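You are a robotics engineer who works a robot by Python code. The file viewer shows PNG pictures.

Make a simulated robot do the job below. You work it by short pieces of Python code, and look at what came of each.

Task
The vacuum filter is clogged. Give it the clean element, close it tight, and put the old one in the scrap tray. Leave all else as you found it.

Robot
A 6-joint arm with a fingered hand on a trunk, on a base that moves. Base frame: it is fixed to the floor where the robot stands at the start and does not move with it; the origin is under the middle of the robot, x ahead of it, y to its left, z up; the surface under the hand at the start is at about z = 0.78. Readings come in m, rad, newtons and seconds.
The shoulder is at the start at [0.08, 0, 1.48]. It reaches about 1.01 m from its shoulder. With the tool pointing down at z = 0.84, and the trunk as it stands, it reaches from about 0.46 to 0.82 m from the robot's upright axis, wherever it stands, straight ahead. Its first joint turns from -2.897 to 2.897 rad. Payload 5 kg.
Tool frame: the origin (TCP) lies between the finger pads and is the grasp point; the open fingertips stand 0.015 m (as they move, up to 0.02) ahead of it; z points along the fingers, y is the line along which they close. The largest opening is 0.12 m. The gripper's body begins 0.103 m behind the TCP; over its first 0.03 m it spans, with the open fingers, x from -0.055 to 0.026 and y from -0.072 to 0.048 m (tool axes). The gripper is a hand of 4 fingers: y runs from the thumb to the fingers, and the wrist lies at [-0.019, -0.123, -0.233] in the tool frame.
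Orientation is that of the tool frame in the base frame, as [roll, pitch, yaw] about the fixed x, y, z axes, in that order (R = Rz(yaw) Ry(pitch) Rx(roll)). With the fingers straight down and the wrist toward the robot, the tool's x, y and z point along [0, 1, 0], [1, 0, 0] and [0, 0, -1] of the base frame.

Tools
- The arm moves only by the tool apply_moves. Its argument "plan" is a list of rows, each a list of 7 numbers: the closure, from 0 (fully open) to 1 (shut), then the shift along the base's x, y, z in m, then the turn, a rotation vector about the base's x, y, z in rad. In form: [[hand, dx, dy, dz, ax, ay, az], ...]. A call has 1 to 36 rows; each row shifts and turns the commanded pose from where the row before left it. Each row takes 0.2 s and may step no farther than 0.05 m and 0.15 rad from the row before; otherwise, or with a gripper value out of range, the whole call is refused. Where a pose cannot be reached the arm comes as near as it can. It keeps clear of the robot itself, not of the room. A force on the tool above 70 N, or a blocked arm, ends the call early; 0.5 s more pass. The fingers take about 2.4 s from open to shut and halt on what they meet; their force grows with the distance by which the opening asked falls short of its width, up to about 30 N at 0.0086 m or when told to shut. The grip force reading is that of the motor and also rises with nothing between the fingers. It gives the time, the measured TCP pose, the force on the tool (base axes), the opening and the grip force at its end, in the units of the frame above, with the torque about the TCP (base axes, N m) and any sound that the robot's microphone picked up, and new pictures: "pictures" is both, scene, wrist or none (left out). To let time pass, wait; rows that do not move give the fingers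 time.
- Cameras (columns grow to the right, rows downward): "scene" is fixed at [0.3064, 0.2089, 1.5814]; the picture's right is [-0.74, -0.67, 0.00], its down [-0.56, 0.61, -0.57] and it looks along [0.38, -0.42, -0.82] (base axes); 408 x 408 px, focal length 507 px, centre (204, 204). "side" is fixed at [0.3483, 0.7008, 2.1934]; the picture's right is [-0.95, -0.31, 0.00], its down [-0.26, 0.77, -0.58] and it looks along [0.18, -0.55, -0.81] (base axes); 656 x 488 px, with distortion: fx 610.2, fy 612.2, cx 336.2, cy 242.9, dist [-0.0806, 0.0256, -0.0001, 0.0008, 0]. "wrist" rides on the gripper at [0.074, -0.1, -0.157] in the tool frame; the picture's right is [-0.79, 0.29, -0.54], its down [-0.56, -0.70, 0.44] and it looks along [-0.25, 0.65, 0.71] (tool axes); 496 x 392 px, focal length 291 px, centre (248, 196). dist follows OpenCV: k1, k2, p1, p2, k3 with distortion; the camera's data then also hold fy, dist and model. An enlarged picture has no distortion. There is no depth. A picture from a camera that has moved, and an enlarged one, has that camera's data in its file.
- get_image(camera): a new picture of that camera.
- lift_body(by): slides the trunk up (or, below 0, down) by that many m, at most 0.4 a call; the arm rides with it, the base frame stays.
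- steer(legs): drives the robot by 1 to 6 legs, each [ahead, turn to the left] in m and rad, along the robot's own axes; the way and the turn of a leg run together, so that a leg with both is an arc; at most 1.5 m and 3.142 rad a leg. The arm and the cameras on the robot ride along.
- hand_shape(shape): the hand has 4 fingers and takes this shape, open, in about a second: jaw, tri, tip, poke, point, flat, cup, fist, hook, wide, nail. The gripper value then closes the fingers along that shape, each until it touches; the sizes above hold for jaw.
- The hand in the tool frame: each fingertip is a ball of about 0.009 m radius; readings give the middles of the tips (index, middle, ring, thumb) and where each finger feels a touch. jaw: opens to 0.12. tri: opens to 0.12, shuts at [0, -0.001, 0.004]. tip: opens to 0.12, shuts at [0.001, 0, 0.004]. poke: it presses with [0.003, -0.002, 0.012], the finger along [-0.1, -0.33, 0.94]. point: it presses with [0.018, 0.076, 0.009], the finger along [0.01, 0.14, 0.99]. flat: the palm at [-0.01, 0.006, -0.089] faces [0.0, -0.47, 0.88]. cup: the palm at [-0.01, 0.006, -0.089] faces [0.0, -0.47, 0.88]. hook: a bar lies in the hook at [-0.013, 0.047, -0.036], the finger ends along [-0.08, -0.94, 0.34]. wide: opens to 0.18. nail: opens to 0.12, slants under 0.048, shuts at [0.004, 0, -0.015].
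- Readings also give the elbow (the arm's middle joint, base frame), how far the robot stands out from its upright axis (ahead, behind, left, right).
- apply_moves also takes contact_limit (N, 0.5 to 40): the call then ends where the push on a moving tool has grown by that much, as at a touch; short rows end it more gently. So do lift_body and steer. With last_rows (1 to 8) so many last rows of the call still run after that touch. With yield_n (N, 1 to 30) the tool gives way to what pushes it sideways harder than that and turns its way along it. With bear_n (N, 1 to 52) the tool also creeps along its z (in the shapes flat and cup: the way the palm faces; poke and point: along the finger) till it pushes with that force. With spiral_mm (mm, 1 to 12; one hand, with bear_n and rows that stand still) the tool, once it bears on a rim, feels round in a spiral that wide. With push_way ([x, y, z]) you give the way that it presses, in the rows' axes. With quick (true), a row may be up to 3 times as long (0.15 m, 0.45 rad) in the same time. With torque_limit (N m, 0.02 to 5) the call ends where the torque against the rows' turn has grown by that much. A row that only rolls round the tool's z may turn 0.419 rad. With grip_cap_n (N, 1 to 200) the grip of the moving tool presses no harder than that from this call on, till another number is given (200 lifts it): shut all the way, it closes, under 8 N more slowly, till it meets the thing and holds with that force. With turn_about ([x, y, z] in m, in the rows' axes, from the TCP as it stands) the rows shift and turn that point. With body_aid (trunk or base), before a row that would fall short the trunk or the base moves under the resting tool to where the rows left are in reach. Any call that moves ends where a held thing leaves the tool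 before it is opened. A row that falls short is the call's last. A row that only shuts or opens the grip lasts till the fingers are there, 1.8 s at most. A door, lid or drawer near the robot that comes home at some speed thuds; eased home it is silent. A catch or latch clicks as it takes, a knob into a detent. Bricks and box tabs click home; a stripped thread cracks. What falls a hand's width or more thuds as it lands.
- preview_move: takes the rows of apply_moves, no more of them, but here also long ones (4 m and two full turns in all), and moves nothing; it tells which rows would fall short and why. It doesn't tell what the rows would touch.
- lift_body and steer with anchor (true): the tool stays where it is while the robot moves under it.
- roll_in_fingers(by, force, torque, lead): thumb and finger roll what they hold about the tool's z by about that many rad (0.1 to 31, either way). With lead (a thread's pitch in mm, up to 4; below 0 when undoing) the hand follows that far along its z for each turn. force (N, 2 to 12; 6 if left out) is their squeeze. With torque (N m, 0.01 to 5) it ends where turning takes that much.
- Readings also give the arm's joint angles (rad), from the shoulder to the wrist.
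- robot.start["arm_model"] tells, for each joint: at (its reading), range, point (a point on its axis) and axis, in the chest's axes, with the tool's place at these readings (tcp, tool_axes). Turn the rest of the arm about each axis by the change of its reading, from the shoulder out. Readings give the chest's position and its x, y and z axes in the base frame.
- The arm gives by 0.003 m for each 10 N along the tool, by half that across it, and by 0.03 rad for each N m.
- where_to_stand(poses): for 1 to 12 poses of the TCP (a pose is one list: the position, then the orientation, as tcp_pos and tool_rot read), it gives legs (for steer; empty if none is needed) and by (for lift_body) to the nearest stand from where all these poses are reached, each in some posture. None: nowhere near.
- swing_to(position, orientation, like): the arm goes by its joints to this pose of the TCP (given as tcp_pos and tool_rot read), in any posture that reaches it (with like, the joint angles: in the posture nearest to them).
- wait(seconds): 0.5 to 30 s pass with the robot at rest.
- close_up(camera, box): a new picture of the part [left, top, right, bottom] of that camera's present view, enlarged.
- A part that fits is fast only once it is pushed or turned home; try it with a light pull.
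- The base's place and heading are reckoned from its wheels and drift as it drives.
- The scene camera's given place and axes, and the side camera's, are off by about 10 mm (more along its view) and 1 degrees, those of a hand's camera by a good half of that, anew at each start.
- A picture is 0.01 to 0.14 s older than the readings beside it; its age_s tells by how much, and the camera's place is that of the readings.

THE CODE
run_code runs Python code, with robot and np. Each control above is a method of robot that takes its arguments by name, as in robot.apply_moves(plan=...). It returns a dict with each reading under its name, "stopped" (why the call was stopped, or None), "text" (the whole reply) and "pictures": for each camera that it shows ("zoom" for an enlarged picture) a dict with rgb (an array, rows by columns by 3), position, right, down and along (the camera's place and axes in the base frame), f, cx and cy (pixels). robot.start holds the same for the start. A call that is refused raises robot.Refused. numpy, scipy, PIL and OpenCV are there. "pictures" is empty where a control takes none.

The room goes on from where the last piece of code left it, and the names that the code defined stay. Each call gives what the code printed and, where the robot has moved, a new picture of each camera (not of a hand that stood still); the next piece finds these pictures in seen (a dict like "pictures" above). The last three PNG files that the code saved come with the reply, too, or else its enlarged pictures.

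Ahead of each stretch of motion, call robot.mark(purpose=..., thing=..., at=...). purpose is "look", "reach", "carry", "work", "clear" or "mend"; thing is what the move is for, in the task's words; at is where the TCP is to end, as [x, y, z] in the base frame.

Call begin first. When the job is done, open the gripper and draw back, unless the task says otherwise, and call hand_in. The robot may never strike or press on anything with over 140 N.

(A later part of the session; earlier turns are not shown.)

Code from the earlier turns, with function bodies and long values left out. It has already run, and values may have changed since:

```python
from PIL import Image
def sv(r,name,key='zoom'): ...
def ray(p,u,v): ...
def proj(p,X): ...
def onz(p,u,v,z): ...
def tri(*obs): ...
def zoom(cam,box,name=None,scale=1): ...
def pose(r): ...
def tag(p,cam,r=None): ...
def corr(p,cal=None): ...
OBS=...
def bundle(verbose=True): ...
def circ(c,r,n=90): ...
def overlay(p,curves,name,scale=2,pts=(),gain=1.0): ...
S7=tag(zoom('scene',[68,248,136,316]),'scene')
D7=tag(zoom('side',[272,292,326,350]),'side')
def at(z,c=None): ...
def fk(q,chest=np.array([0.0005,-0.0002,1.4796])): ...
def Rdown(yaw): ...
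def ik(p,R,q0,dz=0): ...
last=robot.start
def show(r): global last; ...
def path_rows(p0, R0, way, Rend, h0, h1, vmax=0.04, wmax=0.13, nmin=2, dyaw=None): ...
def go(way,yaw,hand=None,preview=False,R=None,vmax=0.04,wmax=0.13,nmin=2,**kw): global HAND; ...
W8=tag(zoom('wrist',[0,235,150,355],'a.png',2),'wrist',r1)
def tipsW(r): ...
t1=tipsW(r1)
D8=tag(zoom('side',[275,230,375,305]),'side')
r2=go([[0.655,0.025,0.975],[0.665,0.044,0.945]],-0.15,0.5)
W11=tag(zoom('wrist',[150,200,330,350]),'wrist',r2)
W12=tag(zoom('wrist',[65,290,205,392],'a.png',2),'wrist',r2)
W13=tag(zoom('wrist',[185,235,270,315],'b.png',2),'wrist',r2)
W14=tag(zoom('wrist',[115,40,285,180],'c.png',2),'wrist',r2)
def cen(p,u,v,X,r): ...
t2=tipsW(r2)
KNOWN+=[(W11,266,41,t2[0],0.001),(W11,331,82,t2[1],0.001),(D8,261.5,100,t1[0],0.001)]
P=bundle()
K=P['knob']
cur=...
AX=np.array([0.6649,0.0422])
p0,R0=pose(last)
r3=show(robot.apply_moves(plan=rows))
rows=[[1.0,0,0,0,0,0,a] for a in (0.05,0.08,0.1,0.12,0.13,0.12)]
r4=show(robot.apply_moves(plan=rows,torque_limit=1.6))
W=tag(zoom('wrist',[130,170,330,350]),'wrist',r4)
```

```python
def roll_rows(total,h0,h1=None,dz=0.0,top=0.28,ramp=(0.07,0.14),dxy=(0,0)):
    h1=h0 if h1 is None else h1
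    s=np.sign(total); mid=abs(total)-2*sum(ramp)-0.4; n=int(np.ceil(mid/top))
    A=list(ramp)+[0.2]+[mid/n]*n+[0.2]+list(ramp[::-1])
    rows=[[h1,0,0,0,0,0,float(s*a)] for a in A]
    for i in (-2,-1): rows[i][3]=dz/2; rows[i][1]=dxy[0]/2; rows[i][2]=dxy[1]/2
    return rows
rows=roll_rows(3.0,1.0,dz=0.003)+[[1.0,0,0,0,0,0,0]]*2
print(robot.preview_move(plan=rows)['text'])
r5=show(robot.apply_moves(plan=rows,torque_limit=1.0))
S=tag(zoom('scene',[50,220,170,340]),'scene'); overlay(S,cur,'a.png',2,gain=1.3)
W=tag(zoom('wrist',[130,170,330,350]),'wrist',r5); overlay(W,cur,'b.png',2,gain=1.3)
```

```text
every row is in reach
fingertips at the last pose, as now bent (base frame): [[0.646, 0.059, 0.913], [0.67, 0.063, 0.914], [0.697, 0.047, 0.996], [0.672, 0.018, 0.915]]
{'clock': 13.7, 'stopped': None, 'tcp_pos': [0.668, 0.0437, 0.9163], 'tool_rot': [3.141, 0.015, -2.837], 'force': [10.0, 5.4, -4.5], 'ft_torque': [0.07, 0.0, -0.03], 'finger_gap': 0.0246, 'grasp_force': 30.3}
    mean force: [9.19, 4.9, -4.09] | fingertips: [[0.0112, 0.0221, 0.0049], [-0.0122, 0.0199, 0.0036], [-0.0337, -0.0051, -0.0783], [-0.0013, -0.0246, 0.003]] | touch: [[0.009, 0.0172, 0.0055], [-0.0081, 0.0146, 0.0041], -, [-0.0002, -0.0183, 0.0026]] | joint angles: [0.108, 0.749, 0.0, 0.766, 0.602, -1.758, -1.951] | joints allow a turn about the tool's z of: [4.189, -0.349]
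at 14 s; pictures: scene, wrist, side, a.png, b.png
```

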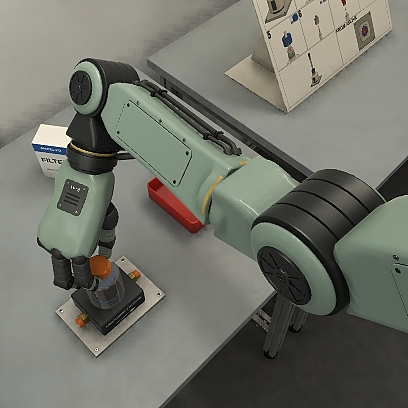

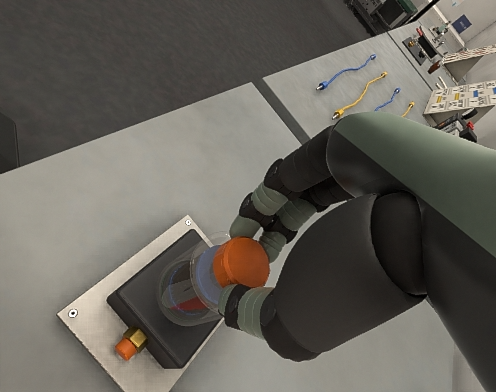

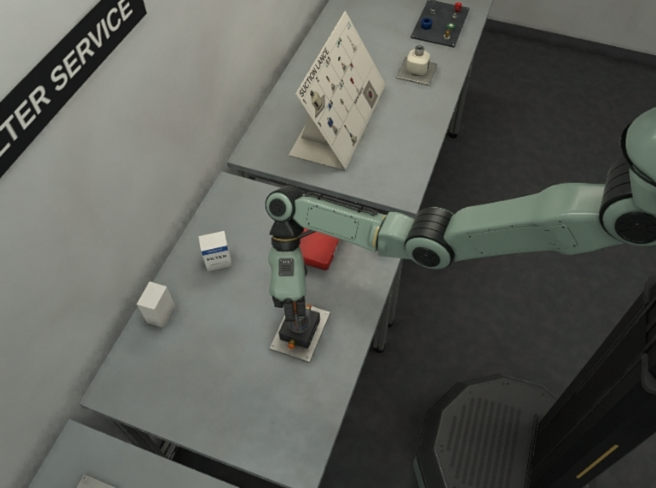

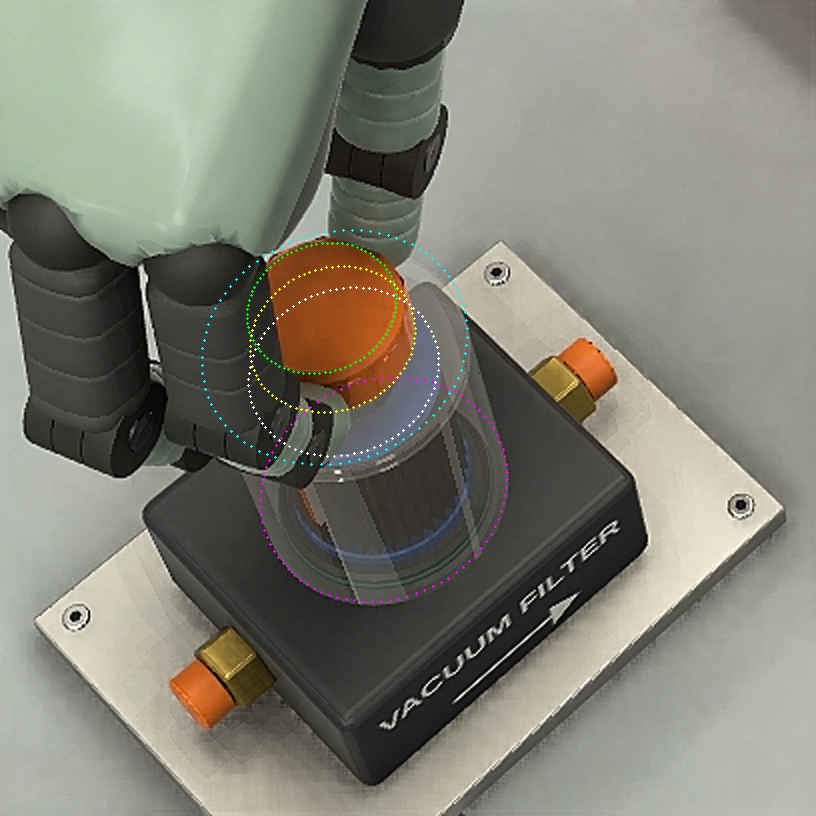

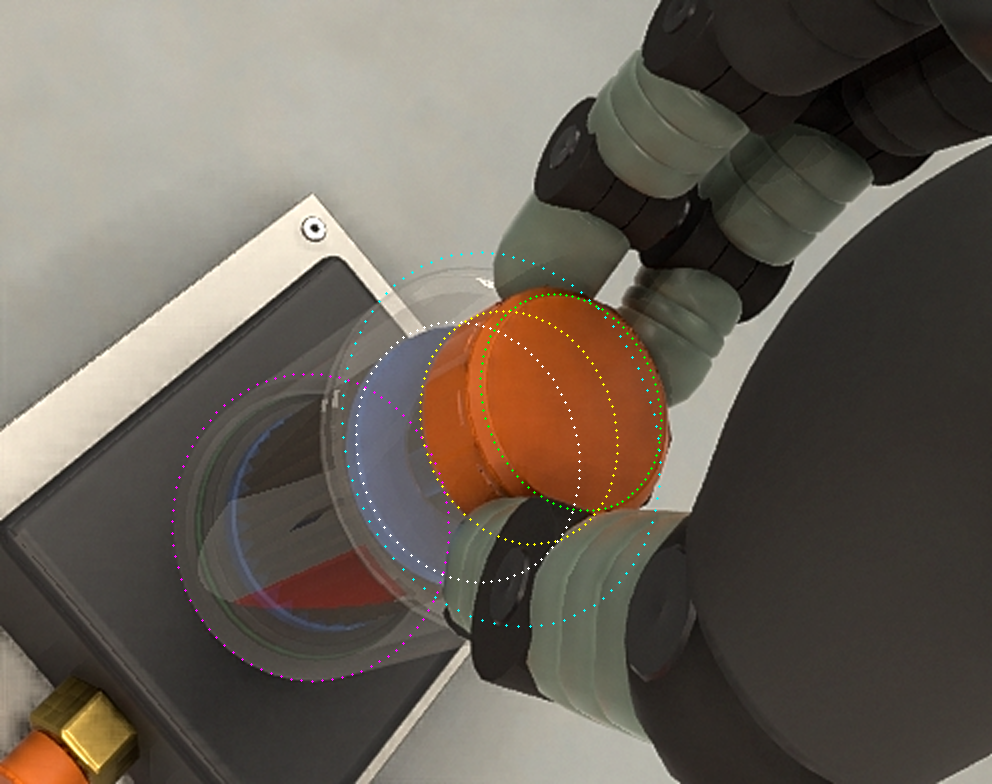

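```python
UN=3.6
OPEN=0.56
back=[[OPEN,0,0,0,0,0,0]]+roll_rows(-3.85,OPEN,dz=-0.001,top=0.4,ramp=(0.1,0.14),dxy=(0.0015,0.001))+[[1.0,0,0,0,0,0,0]]*2
print(robot.preview_move(plan=back)['text'])
show(robot.apply_moves(plan=back))
rows=roll_rows(3.85,1.0,dz=0.003)+[[1.0,0,0,0,0,0,0]]*2
r6=show(robot.apply_moves(plan=rows,torque_limit=1.0)); UN+=3.85
S=tag(zoom('scene',[68,248,136,316]),'scene'); overlay(S,cur,'a.png',2,gain=1.3)
```

```text
every row is in reach
fingertips at the last pose, as now bent (base frame): [[0.667, 0.018, 0.912], [0.647, 0.029, 0.913], [0.638, 0.06, 0.995], [0.674, 0.065, 0.914]]
{'clock': 21.9, 'stopped': None, 'tcp_pos': [0.6651, 0.0425, 0.917], 'tool_rot': [-3.136, 0.003, -0.399], 'force': [1.6, 0.2, 0.3], 'ft_torque': [0.01, -0.04, 0.04], 'finger_gap': 0.0297, 'grasp_force': 21.0}
    mean force: [0.2, 0.32, 0.11] | fingertips: [[0.0102, 0.0215, 0.0039], [-0.0129, 0.0206, 0.0041], [-0.0331, -0.0085, -0.0685], [0.0, -0.025, 0.0035]] | touch: [[0.0083, 0.0162, 0.0037], [-0.0081, 0.0152, 0.0038], -, [-0.0003, -0.0184, 0.0023]] | joint angles: [-0.257, 0.723, 0.0, 0.815, -0.525, -1.918, 2.138] | joints allow a turn about the tool's z of: [0.349, -4.014]
{'clock': 26.1, 'stopped': None, 'tcp_pos': [0.6664, 0.0424, 0.9175], 'tool_rot': [3.137, 0.006, -2.833], 'force': [4.7, -2.0, -3.5], 'ft_torque': [-0.06, -0.03, -0.03], 'finger_gap': 0.0247, 'grasp_force': 29.7}
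    mean force: [3.85, -1.51, -2.65] | fingertips: [[0.0109, 0.0203, 0.005], [-0.0129, 0.0206, 0.0041], [-0.0341, -0.0046, -0.0778], [-0.0014, -0.0236, 0.0025]] | touch: [[0.008, 0.0154, 0.0042], [-0.0088, 0.0147, 0.0036], -, [-0.0012, -0.0183, 0.003]] | joint angles: [0.108, 0.757, 0.0, 0.752, 0.6, -1.765, -1.948] | joints allow a turn about the tool's z of: [4.189, -0.349]
at 26 s; pictures: scene, wrist, side, a.png
```

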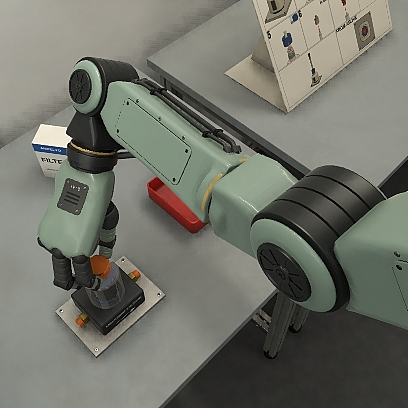

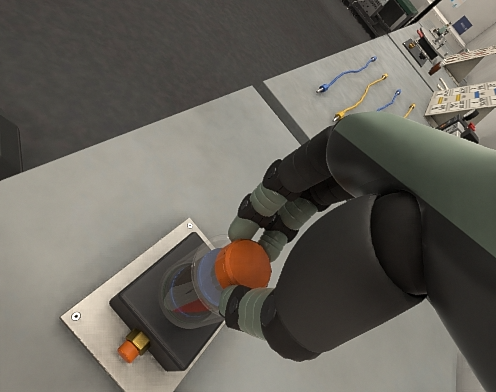

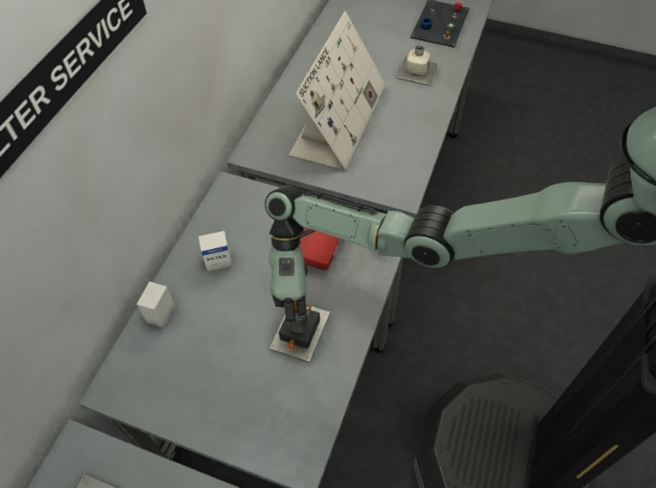

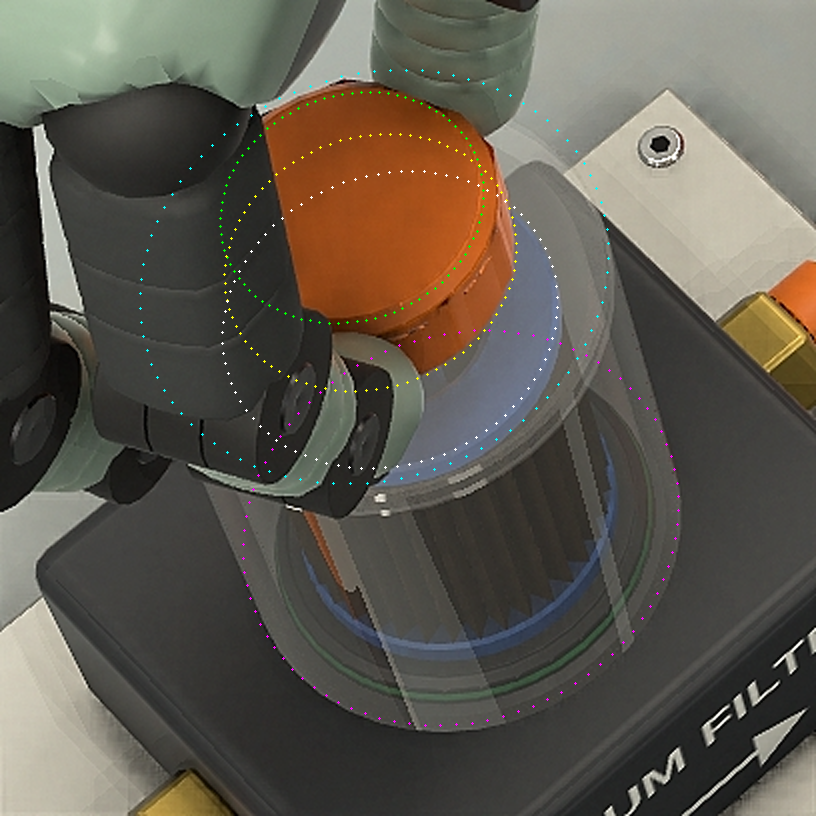

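```python
a=S7['rgb'].astype(float); b=S['rgb'].astype(float)
im=np.hstack([a,b]); Image.fromarray(np.clip(im*1.4,0,255).astype(np.uint8)).resize((1632,816),Image.LANCZOS).save('a.png')
W=tag(zoom('wrist',[180,225,280,305]),'wrist',r6); overlay(W,[],'b.png',2,gain=1.4)
Dd=tag(zoom('side',[272,292,326,350]),'side'); overlay(Dd,[],'c.png',2,gain=1.4)
```

```text
at 26 s; pictures: a.png, b.png, c.png
```

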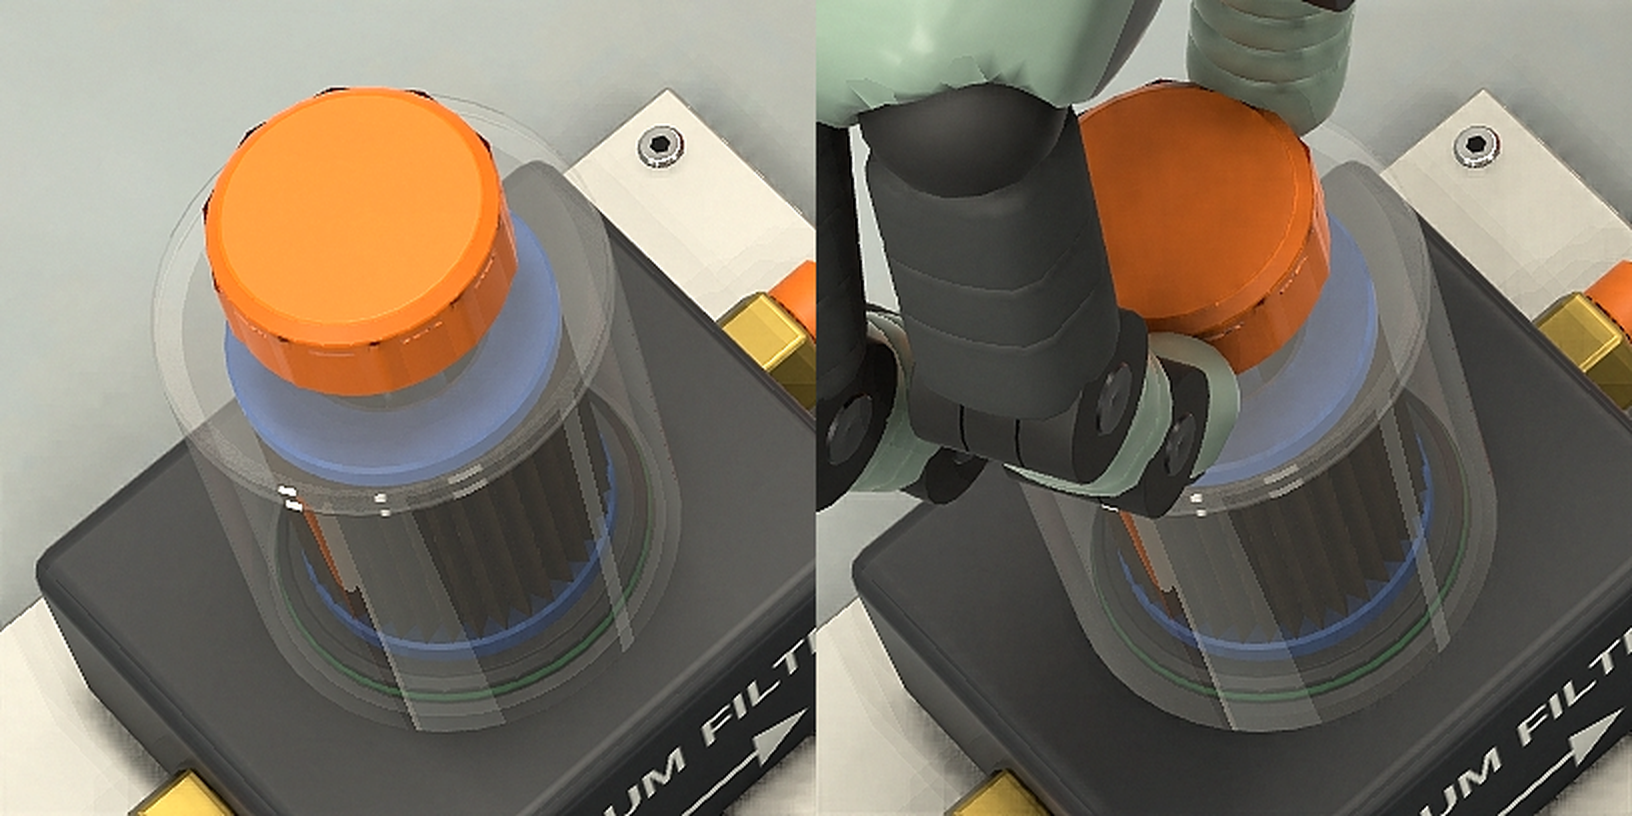

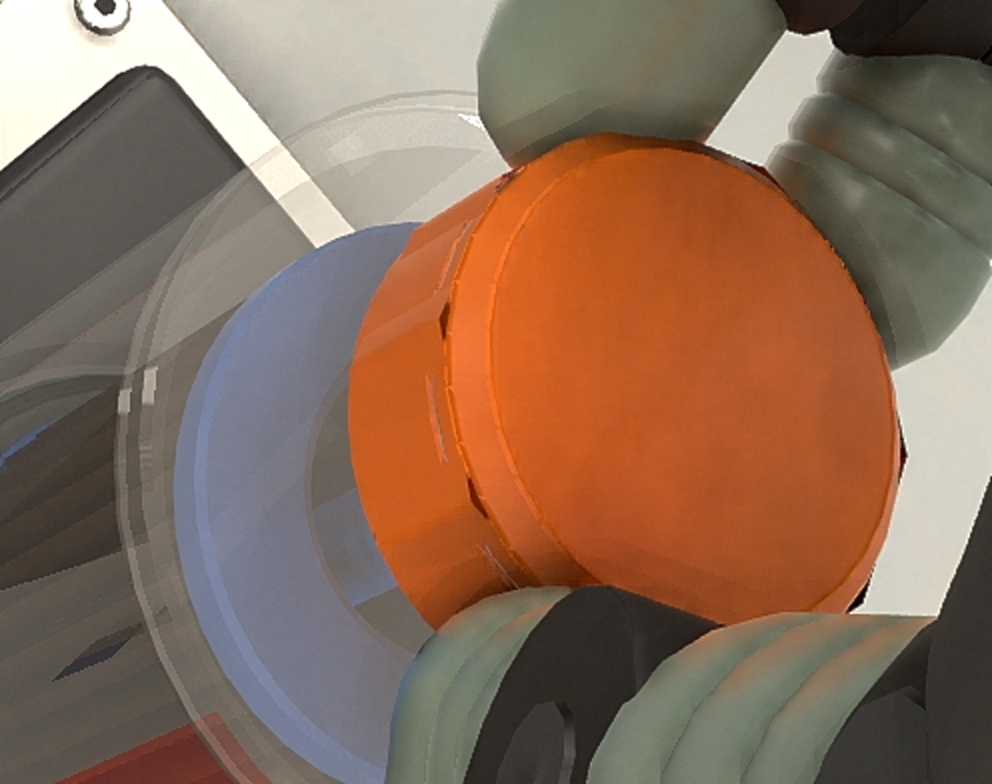

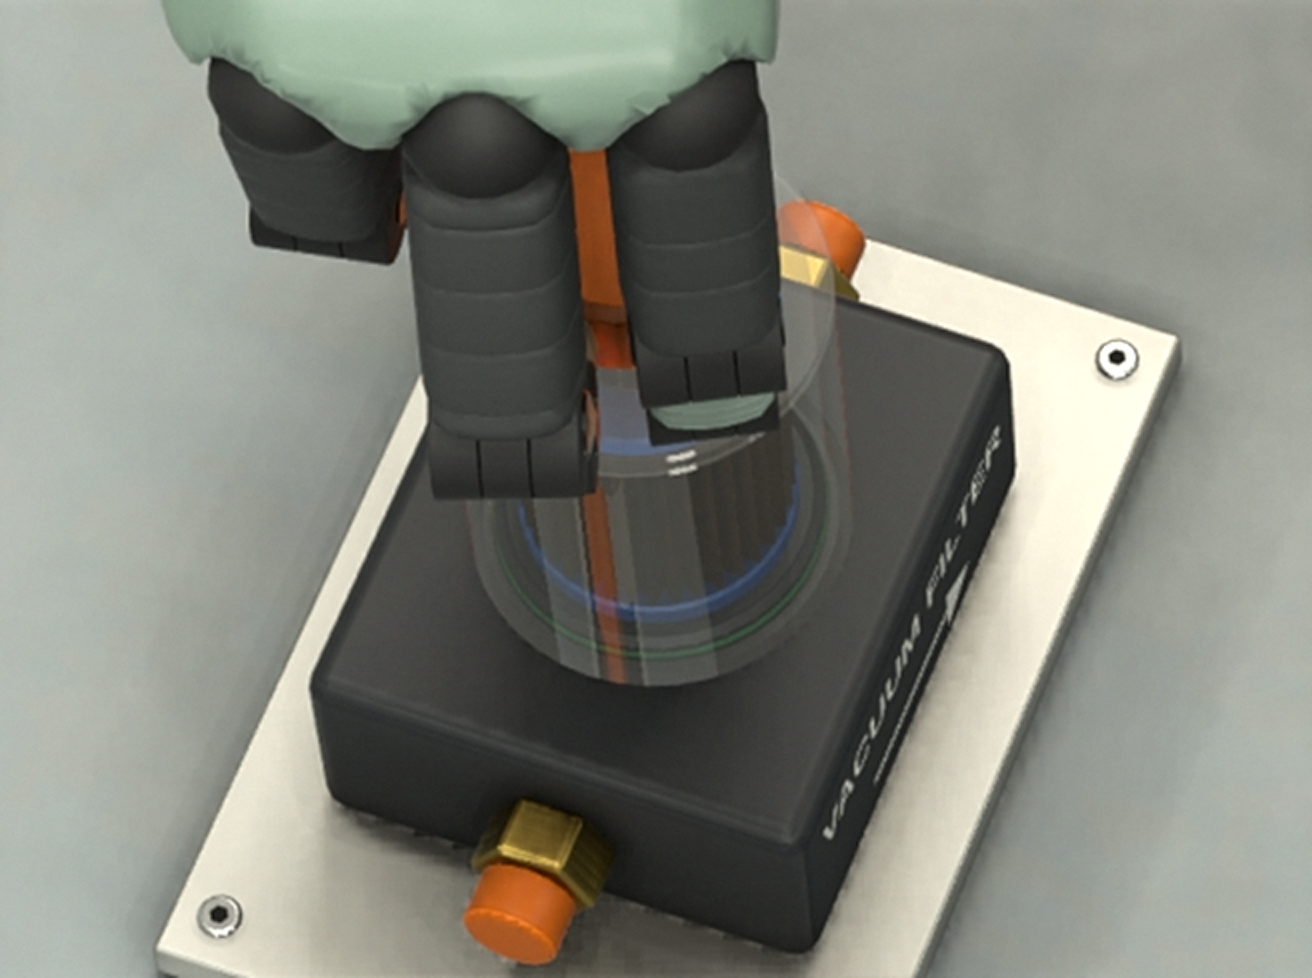

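```python
robot.mark(purpose='work',thing='unscrew the knob nut of the filter',at=[0.666,0.042,0.92])
def stroke_out(down):
    global UN
    back=[[OPEN,0,0,0,0,0,0]]+roll_rows(-3.85,OPEN,dz=-down,top=0.4,ramp=(0.1,0.14))+[[1.0,0,0,0,0,0,0]]
    show(robot.apply_moves(plan=back))
    rows=roll_rows(3.85,1.0,dz=0.0035,top=0.32)+[[1.0,0,0,0,0,0,0]]*3
    r=show(robot.apply_moves(plan=rows,torque_limit=1.0)); UN+=3.85
    return r
r7=stroke_out(0.0025)
S=tag(zoom('scene',[68,248,136,316]),'scene'); overlay(S,cur[:2],'a.png',2,gain=1.3)
print(UN)
```

```text
{'clock': 33.0, 'stopped': None, 'tcp_pos': [0.6646, 0.0419, 0.9186], 'tool_rot': [3.14, 0.001, -0.402], 'force': [-0.8, -2.1, 0.9], 'ft_torque': [-0.04, -0.02, 0.01], 'finger_gap': 0.03, 'grasp_force': 19.7}
    fingertips: [[0.0126, 0.0224, 0.0056], [-0.011, 0.0213, 0.0058], [-0.0325, -0.0092, -0.0662], [-0.0005, -0.0288, 0.0031]] | touch: [[0.0084, 0.0143, 0.0054], [-0.007, 0.0144, 0.0056], -, [-0.0001, -0.0183, 0.0031]] | joint angles: [-0.258, 0.726, 0.0, 0.812, -0.529, -1.925, 2.143] | joints allow a turn about the tool's z of: [0.349, -4.014]
{'clock': 37.2, 'stopped': None, 'tcp_pos': [0.6689, 0.0436, 0.9201], 'tool_rot': [-3.139, 0.003, -2.832], 'force': [5.4, 1.7, -4.1], 'ft_torque': [0.02, -0.01, -0.03], 'finger_gap': 0.0238, 'grasp_force': 30.4}
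    mean force: [5.64, 0.78, -4.79] | fingertips: [[0.0123, 0.0205, 0.0056], [-0.0117, 0.0214, 0.004], [-0.0331, -0.0052, -0.0783], [-0.0008, -0.0246, 0.0025]] | touch: [[0.009, 0.0148, 0.004], [-0.009, 0.0157, 0.0043], -, [-0.0007, -0.0174, 0.0032]] | joint angles: [0.105, 0.754, 0.0, 0.764, 0.597, -1.772, -1.941] | joints allow a turn about the tool's z of: [4.189, -0.349]
11.3
at 37 s; pictures: scene, wrist, side, a.png
```

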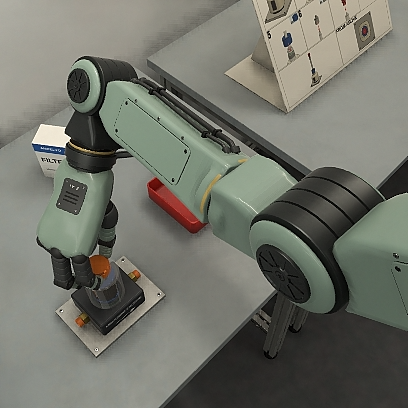

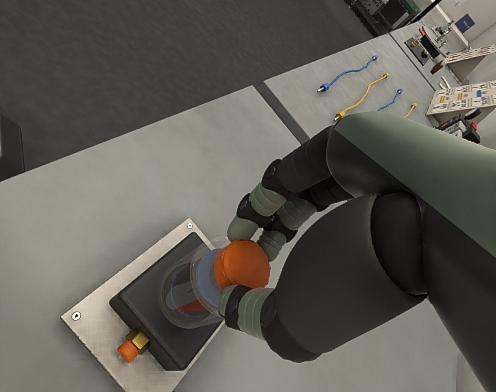

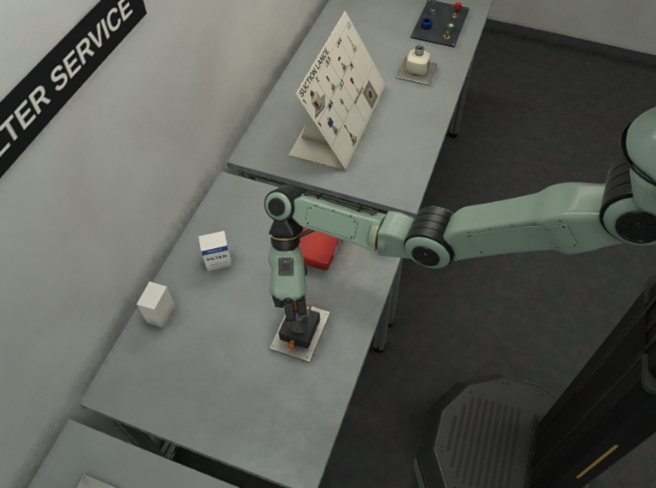

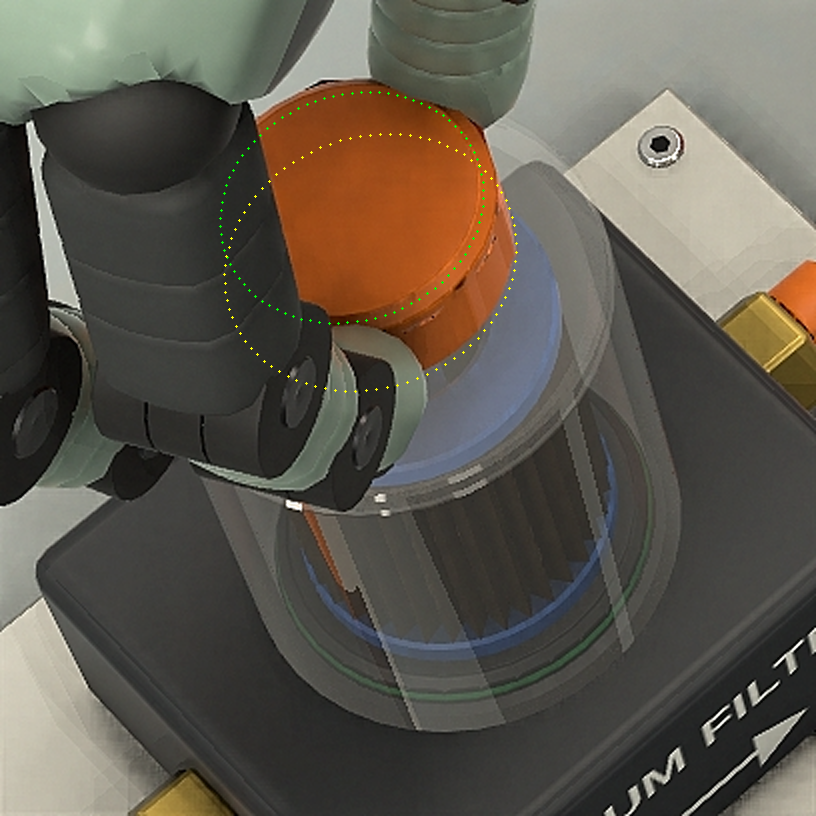

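```python
for i in range(3):
    r=stroke_out(0.0028)
    mf=r['mean force']
    if mf[2]>-1.8 or r['stopped']: break
S=tag(zoom('scene',[68,248,136,316]),'scene'); overlay(S,cur[:2],'a.png',2,gain=1.3)
print(UN)
```

```text
{'clock': 44.4, 'stopped': None, 'tcp_pos': [0.6653, 0.0427, 0.9185], 'tool_rot': [-3.141, 0.008, -0.403], 'force': [-0.8, -1.2, -0.2], 'ft_torque': [-0.02, 0.0, -0.01], 'finger_gap': 0.0263, 'grasp_force': 20.9}
    fingertips: [[0.011, 0.0207, 0.0054], [-0.0111, 0.02, 0.005], [-0.033, -0.008, -0.0661], [0.0007, -0.027, 0.0042]] | touch: [[0.0083, 0.0151, 0.0054], [-0.008, 0.0152, 0.005], -, [0.0003, -0.0198, 0.0045]] | joint angles: [-0.257, 0.726, 0.0, 0.812, -0.527, -1.925, 2.14] | joints allow a turn about the tool's z of: [0.349, -4.014]
{'clock': 48.6, 'stopped': None, 'tcp_pos': [0.6679, 0.0445, 0.9197], 'tool_rot': [-3.139, 0.011, -2.835], 'force': [5.0, 4.4, -3.5], 'ft_torque': [0.04, -0.01, 0.0], 'finger_gap': 0.0215, 'grasp_force': 29.8}
    mean force: [4.29, 4.09, -3.62] | fingertips: [[0.0124, 0.0201, 0.005], [-0.0118, 0.0185, 0.0053], [-0.0323, -0.0049, -0.0778], [-0.0006, -0.0254, 0.0042]] | touch: [[0.0102, 0.0143, 0.005], [-0.0077, 0.0138, 0.0044], -, [0.0003, -0.0193, 0.0041]] | joint angles: [0.106, 0.75, 0.0, 0.773, 0.6, -1.768, -1.941] | joints allow a turn about the tool's z of: [4.189, -0.349]
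{'clock': 56.6, 'stopped': None, 'tcp_pos': [0.6658, 0.0423, 0.9194], 'tool_rot': [-3.141, 0.003, -0.396], 'force': [-0.5, -2.0, 0.7], 'ft_torque': [-0.03, 0.04, 0.03], 'finger_gap': 0.0283, 'grasp_force': 14.2}
    fingertips: [[0.01, 0.0226, 0.0055], [-0.0106, 0.0211, 0.0054], [-0.0326, -0.0074, -0.0655], [0.0001, -0.0282, 0.0036]] | touch: [-, [-0.0082, 0.0135, 0.005], -, [0.0007, -0.0192, 0.0038]] | joint angles: [-0.26, 0.724, 0.0, 0.819, -0.534, -1.927, 2.136] | joints allow a turn about the tool's z of: [0.349, -4.014]
{'clock': 60.8, 'stopped': None, 'tcp_pos': [0.6673, 0.0446, 0.9202], 'tool_rot': [3.138, 0.003, -2.832], 'force': [5.1, 0.1, -2.2], 'ft_torque': [0.07, -0.03, -0.01], 'finger_gap': 0.0237, 'grasp_force': 30.2}
    mean force: [5.26, 0.12, -2.97] | fingertips: [[0.0102, 0.0208, 0.0043], [-0.0113, 0.02, 0.0038], [-0.0331, -0.005, -0.0787], [-0.0008, -0.0253, 0.0034]] | touch: [[0.0094, 0.0146, 0.0038], [-0.0081, 0.015, 0.0041], -, [-0.0001, -0.019, 0.0026]] | joint angles: [0.106, 0.761, 0.0, 0.756, 0.6, -1.77, -1.943] | joints allow a turn about the tool's z of: [4.189, -0.349]
{'clock': 68.0, 'stopped': None, 'tcp_pos': [0.6659, 0.0429, 0.9199], 'tool_rot': [-3.141, 0.004, -0.402], 'force': [1.2, 0.4, -0.4], 'ft_torque': [0.0, 0.0, 0.04], 'finger_gap': 0.0269, 'grasp_force': 21.1}
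    fingertips: [[0.0102, 0.0208, 0.0043], [-0.0121, 0.0204, 0.0044], [-0.0325, -0.0073, -0.0663], [-0.0004, -0.0256, 0.0022]] | touch: [[0.0088, 0.0161, 0.0049], [-0.0085, 0.0156, 0.0037], -, [0.0002, -0.0196, 0.003]] | joint angles: [-0.258, 0.724, 0.0, 0.82, -0.531, -1.929, 2.138] | joints allow a turn about the tool's z of: [0.349, -4.189]
{'clock': 72.2, 'stopped': None, 'tcp_pos': [0.6666, 0.0428, 0.9221], 'tool_rot': [3.135, 0.004, -2.834], 'force': [4.4, -2.4, -5.1], 'ft_torque': [-0.06, -0.02, -0.04], 'finger_gap': 0.0231, 'grasp_force': 29.8}
    mean force: [5.43, -1.67, -3.94] | fingertips: [[0.0123, 0.0202, 0.0051], [-0.0136, 0.0214, 0.0041], [-0.0341, -0.0051, -0.0787], [-0.0017, -0.0239, 0.003]] | touch: [[0.0087, 0.015, 0.0048], [-0.0085, 0.0151, 0.0041], -, [-0.001, -0.0181, 0.0022]] | joint angles: [0.108, 0.756, 0.0, 0.766, 0.604, -1.775, -1.941] | joints allow a turn about the tool's z of: [4.189, -0.349]
22.85
at 72 s; pictures: scene, wrist, side, a.png
```

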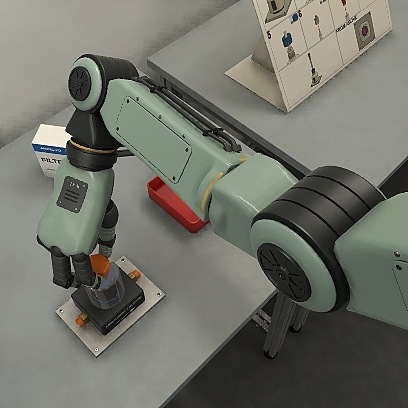

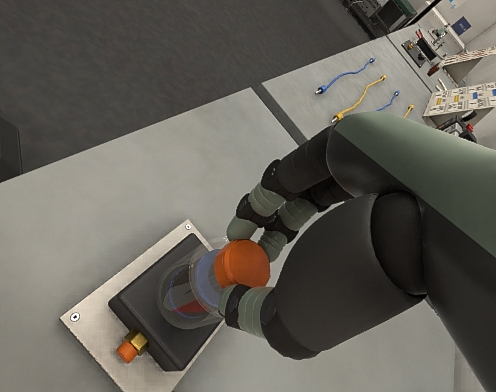

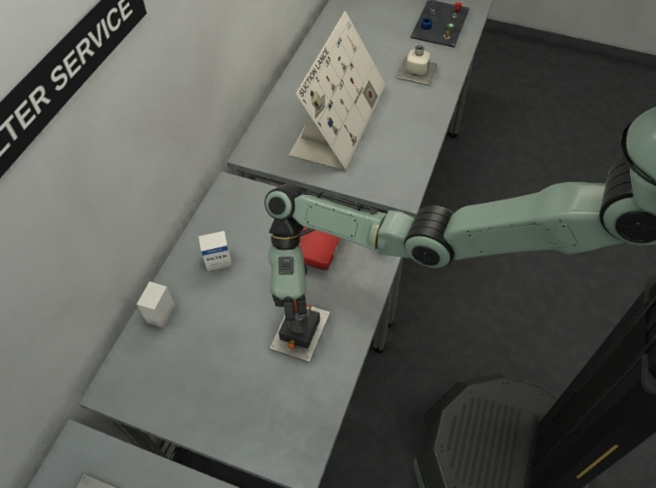

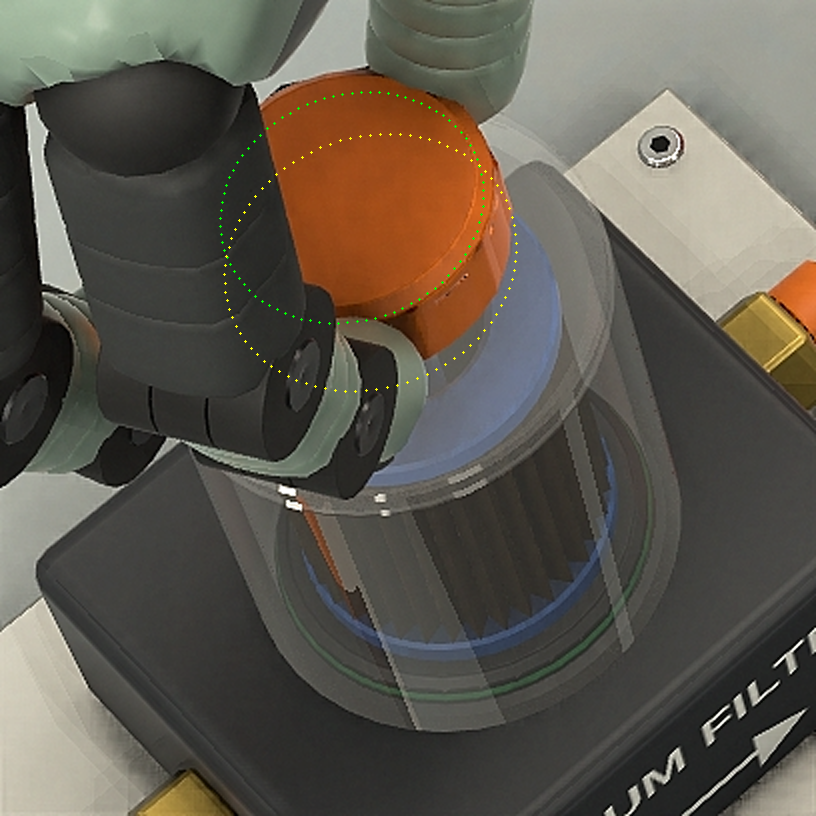

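```python
for i in range(2):
    r=stroke_out(0.0028)
    mf=r['mean force']
    if mf[2]>-1.8 or r['stopped']: break
S=tag(zoom('scene',[68,248,136,316]),'scene'); overlay(S,[circ(K+[0,0,UN/6.283*0.00125],0.016)],'a.png',2,gain=1.3)
print(UN)
```

```text
{'clock': 79.3, 'stopped': None, 'tcp_pos': [0.666, 0.0426, 0.9187], 'tool_rot': [-3.141, 0.003, -0.398], 'force': [0.2, -0.4, 0.7], 'ft_torque': [-0.01, 0.01, -0.01], 'finger_gap': 0.025, 'grasp_force': 21.2}
    fingertips: [[0.0126, 0.0212, 0.0059], [-0.0123, 0.0208, 0.0032], [-0.0335, -0.0074, -0.0682], [-0.0003, -0.0245, 0.0035]] | touch: [[0.0088, 0.015, 0.0061], [-0.0079, 0.0149, 0.0045], -, [-0.0001, -0.0187, 0.0046]] | joint angles: [-0.258, 0.726, 0.0, 0.819, -0.531, -1.927, 2.136] | joints allow a turn about the tool's z of: [0.349, -4.014]
{'clock': 83.7, 'stopped': None, 'tcp_pos': [0.666, 0.0411, 0.923], 'tool_rot': [3.141, 0.006, -2.835], 'force': [3.9, 0.7, -0.5], 'ft_torque': [-0.03, -0.04, 0.01], 'finger_gap': 0.022, 'grasp_force': 30.4}
    mean force: [3.13, 1.16, -1.11] | fingertips: [[0.0131, 0.02, 0.0056], [-0.0123, 0.0208, 0.0032], [-0.0344, -0.0055, -0.0783], [-0.0012, -0.0241, 0.0029]] | touch: [[0.0102, 0.0152, 0.0049], [-0.0091, 0.0154, 0.0042], -, [-0.0013, -0.0183, 0.0029]] | joint angles: [0.108, 0.747, 0.0, 0.787, 0.602, -1.782, -1.936] | joints allow a turn about the tool's z of: [4.189, -0.349]
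26.700000000000003
at 84 s; pictures: scene, wrist, side, a.png
```

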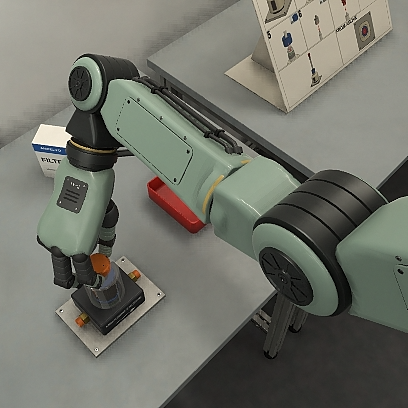

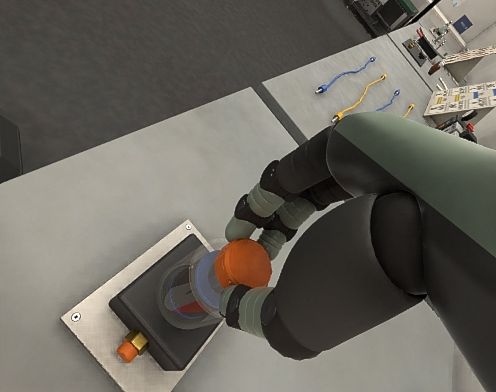

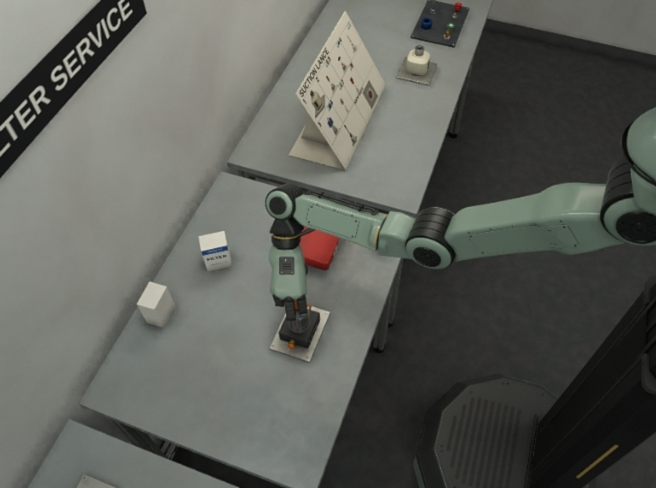

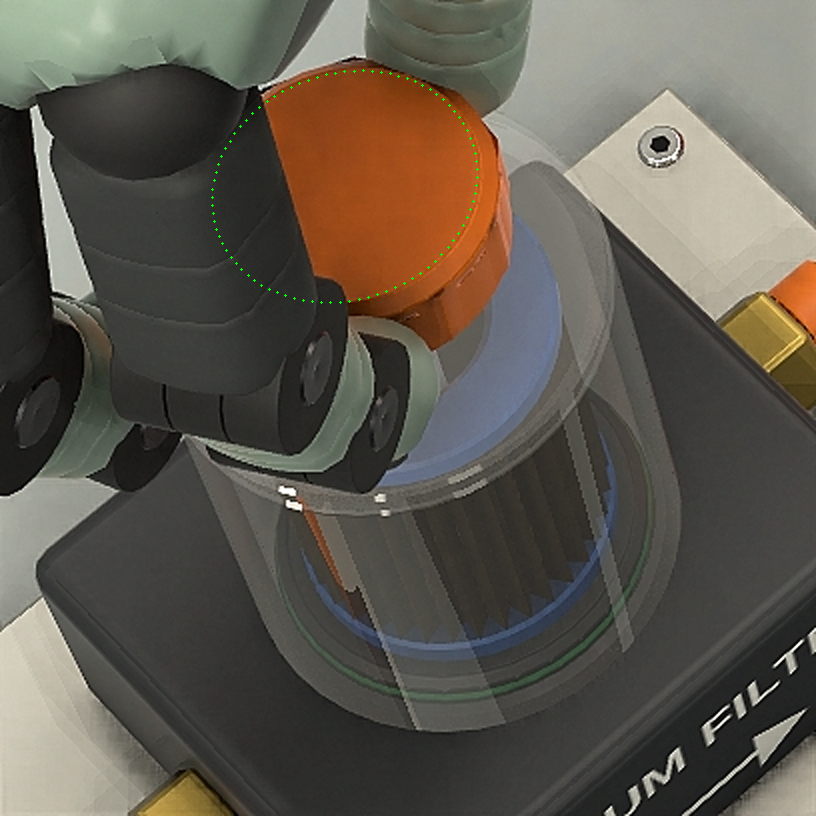

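```python
robot.mark(purpose='carry',thing='knob nut, off the stud and onto the table',at=[0.666,0.041,0.96])
rows=[[1.0,0.0005,0,0.004,0,0,0],[1.0,0,0,0.005,0,0,0],[1.0,0,0,0.005,0,0,0],[1.0,0,0,0.005,0,0,0],[1.0,0,0,0.005,0,0,0],[1.0,0,0,0.005,0,0,0],[1.0,0,0,0.005,0,0,0]]
r8=show(robot.apply_moves(plan=rows,contact_limit=7))
S=tag(zoom('scene',[58,228,146,316]),'scene'); overlay(S,[],'a.png',2,gain=1.3)
W=tag(zoom('wrist',[150,210,290,330]),'wrist',r8); overlay(W,[],'b.png',2,gain=1.3)
WK=W
```

```text
{'clock': 85.6, 'stopped': None, 'tcp_pos': [0.6659, 0.0417, 0.9583], 'tool_rot': [-3.141, 0.005, -2.84], 'force': [-0.3, 0.4, 0.0], 'ft_torque': [0.02, -0.01, 0.01], 'finger_gap': 0.0228, 'grasp_force': 20.5}
    fingertips: [[0.0119, 0.0206, 0.0058], [-0.0112, 0.0196, 0.0036], [-0.0344, -0.0055, -0.0783], [0.0017, -0.0253, 0.0044]] | touch: [[0.0091, 0.0156, 0.0062], [-0.008, 0.0152, 0.0046], -, [0.0, -0.0193, 0.004]] | joint angles: [0.11, 0.731, 0.0, 0.92, 0.62, -1.874, -1.862] | joints allow a turn about the tool's z of: [3.665, -0.524]
at 86 s; pictures: scene, wrist, side, a.png, b.png
```

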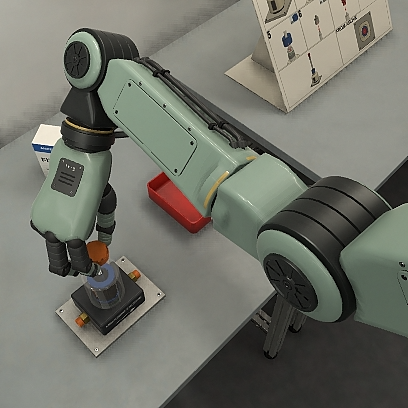

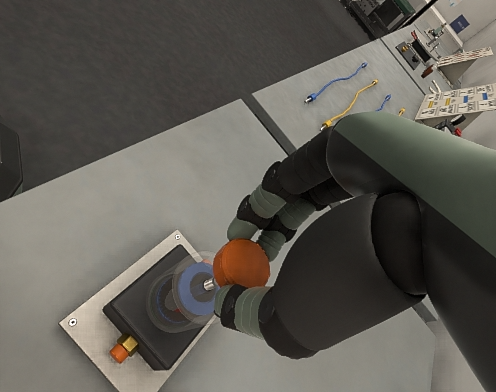

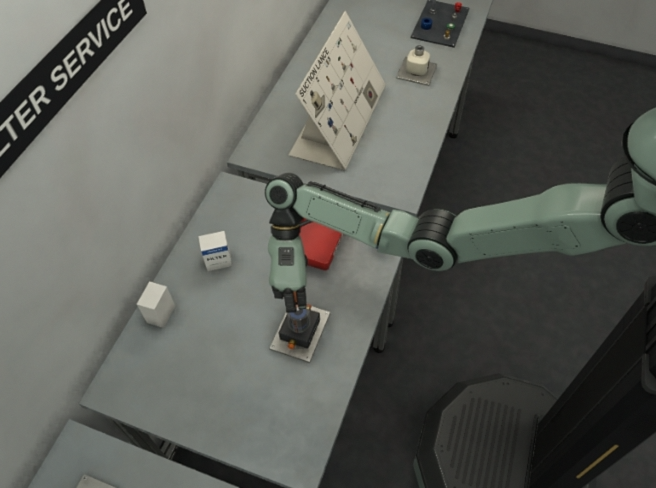

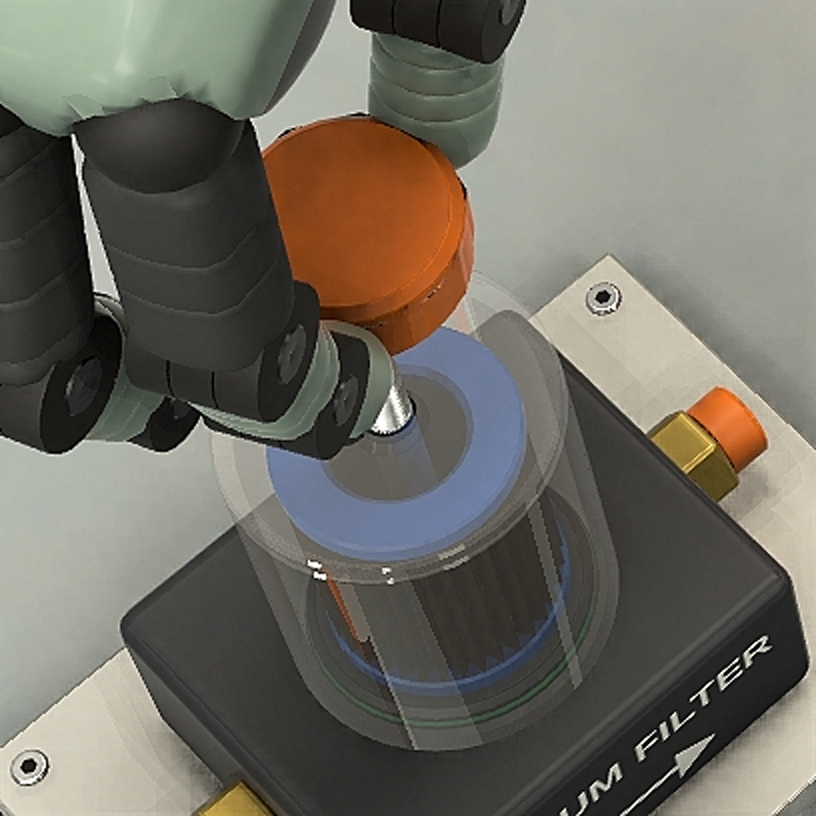

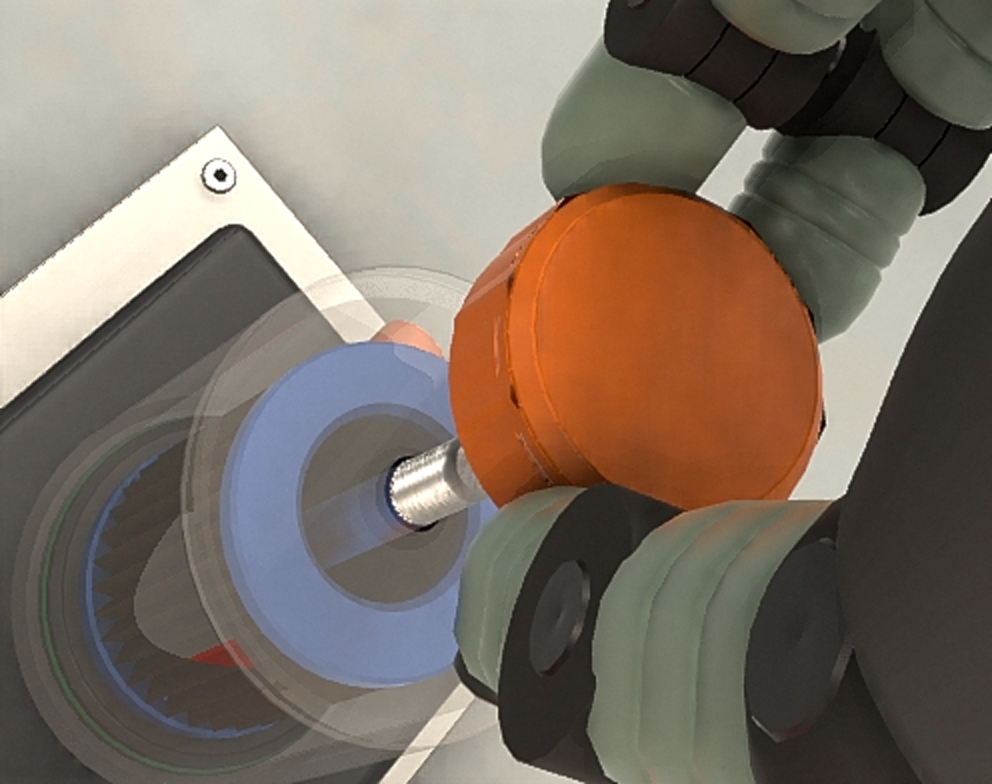

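```python
robot.mark(purpose='carry',thing='knob nut, onto the table',at=[0.56,0.16,0.797])
way=[[0.615,0.10,0.955],[0.57,0.15,0.90],[0.56,0.16,0.85],[0.56,0.16,0.81]]
go(way,2.2,preview=True)
go(way,2.2)
r9=show(robot.apply_moves(plan=[[1.0,0,0,-0.003,0,0,0]]*3+[[1.0,0,0,-0.002,0,0,0]]*7,contact_limit=2.5))
W=tag(zoom('wrist',[150,210,290,330]),'wrist',r9); overlay(W,[],'b.png',2,gain=1.3)
```

```text
12 every row is in reach
fingertips at the last pose, as now bent (base frame): [[0.57, 0.183, 0.804], [0.583, 0.164, 0.806], [0.577, 0.13, 0.888], [0.539, 0.147, 0.806]]
{'clock': 88.5, 'stopped': None, 'tcp_pos': [0.5597, 0.1604, 0.8111], 'tool_rot': [-3.138, -0.005, 2.206], 'force': [0.3, 0.7, -0.2], 'ft_torque': [0.03, 0.01, 0.0], 'finger_gap': 0.0214, 'grasp_force': 20.9}
    fingertips: [[0.012, 0.0206, 0.0061], [-0.0125, 0.0198, 0.0041], [-0.0344, -0.0055, -0.0783], [0.0006, -0.0254, 0.0039]] | touch: [[0.0097, 0.015, 0.0053], [-0.0085, 0.015, 0.0041], -, [-0.0001, -0.0179, 0.0032]] | joint angles: [-0.18, 0.051, 0.0, 1.543, 0.318, -1.026, -0.541] | joints allow a turn about the tool's z of: [2.967, -1.92]
{'clock': 90.2, 'stopped': "stopped in row 6: the force on the tool changed by as much as was asked; the commanded pose now lies on the row's line, as far along as the tool got", 'tcp_pos': [0.5615, 0.1609, 0.7985], 'tool_rot': [-3.14, -0.003, 2.207], 'force': [0.0, -0.4, 1.5], 'ft_torque': [0.03, -0.01, -0.03], 'finger_gap': 0.0224, 'grasp_force': 23.8}
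    fingertips: [[0.012, 0.0206, 0.0061], [-0.0125, 0.0198, 0.0041], [-0.0344, -0.0055, -0.0783], [0.0006, -0.0254, 0.0039]] | touch: [[0.0098, 0.0141, 0.005], [-0.0075, 0.0159, 0.0043], -, [-0.0006, -0.019, 0.0046]] | joint angles: [-0.178, 0.058, 0.0, 1.501, 0.326, -0.993, -0.557] | joints allow a turn about the tool's z of: [2.793, -1.92] | stopped in row 6: the force on the tool changed by as much as was asked; the commanded pose now lies on the row's line, as far along as the tool got
at 90 s; pictures: scene, wrist, side, b.png
```

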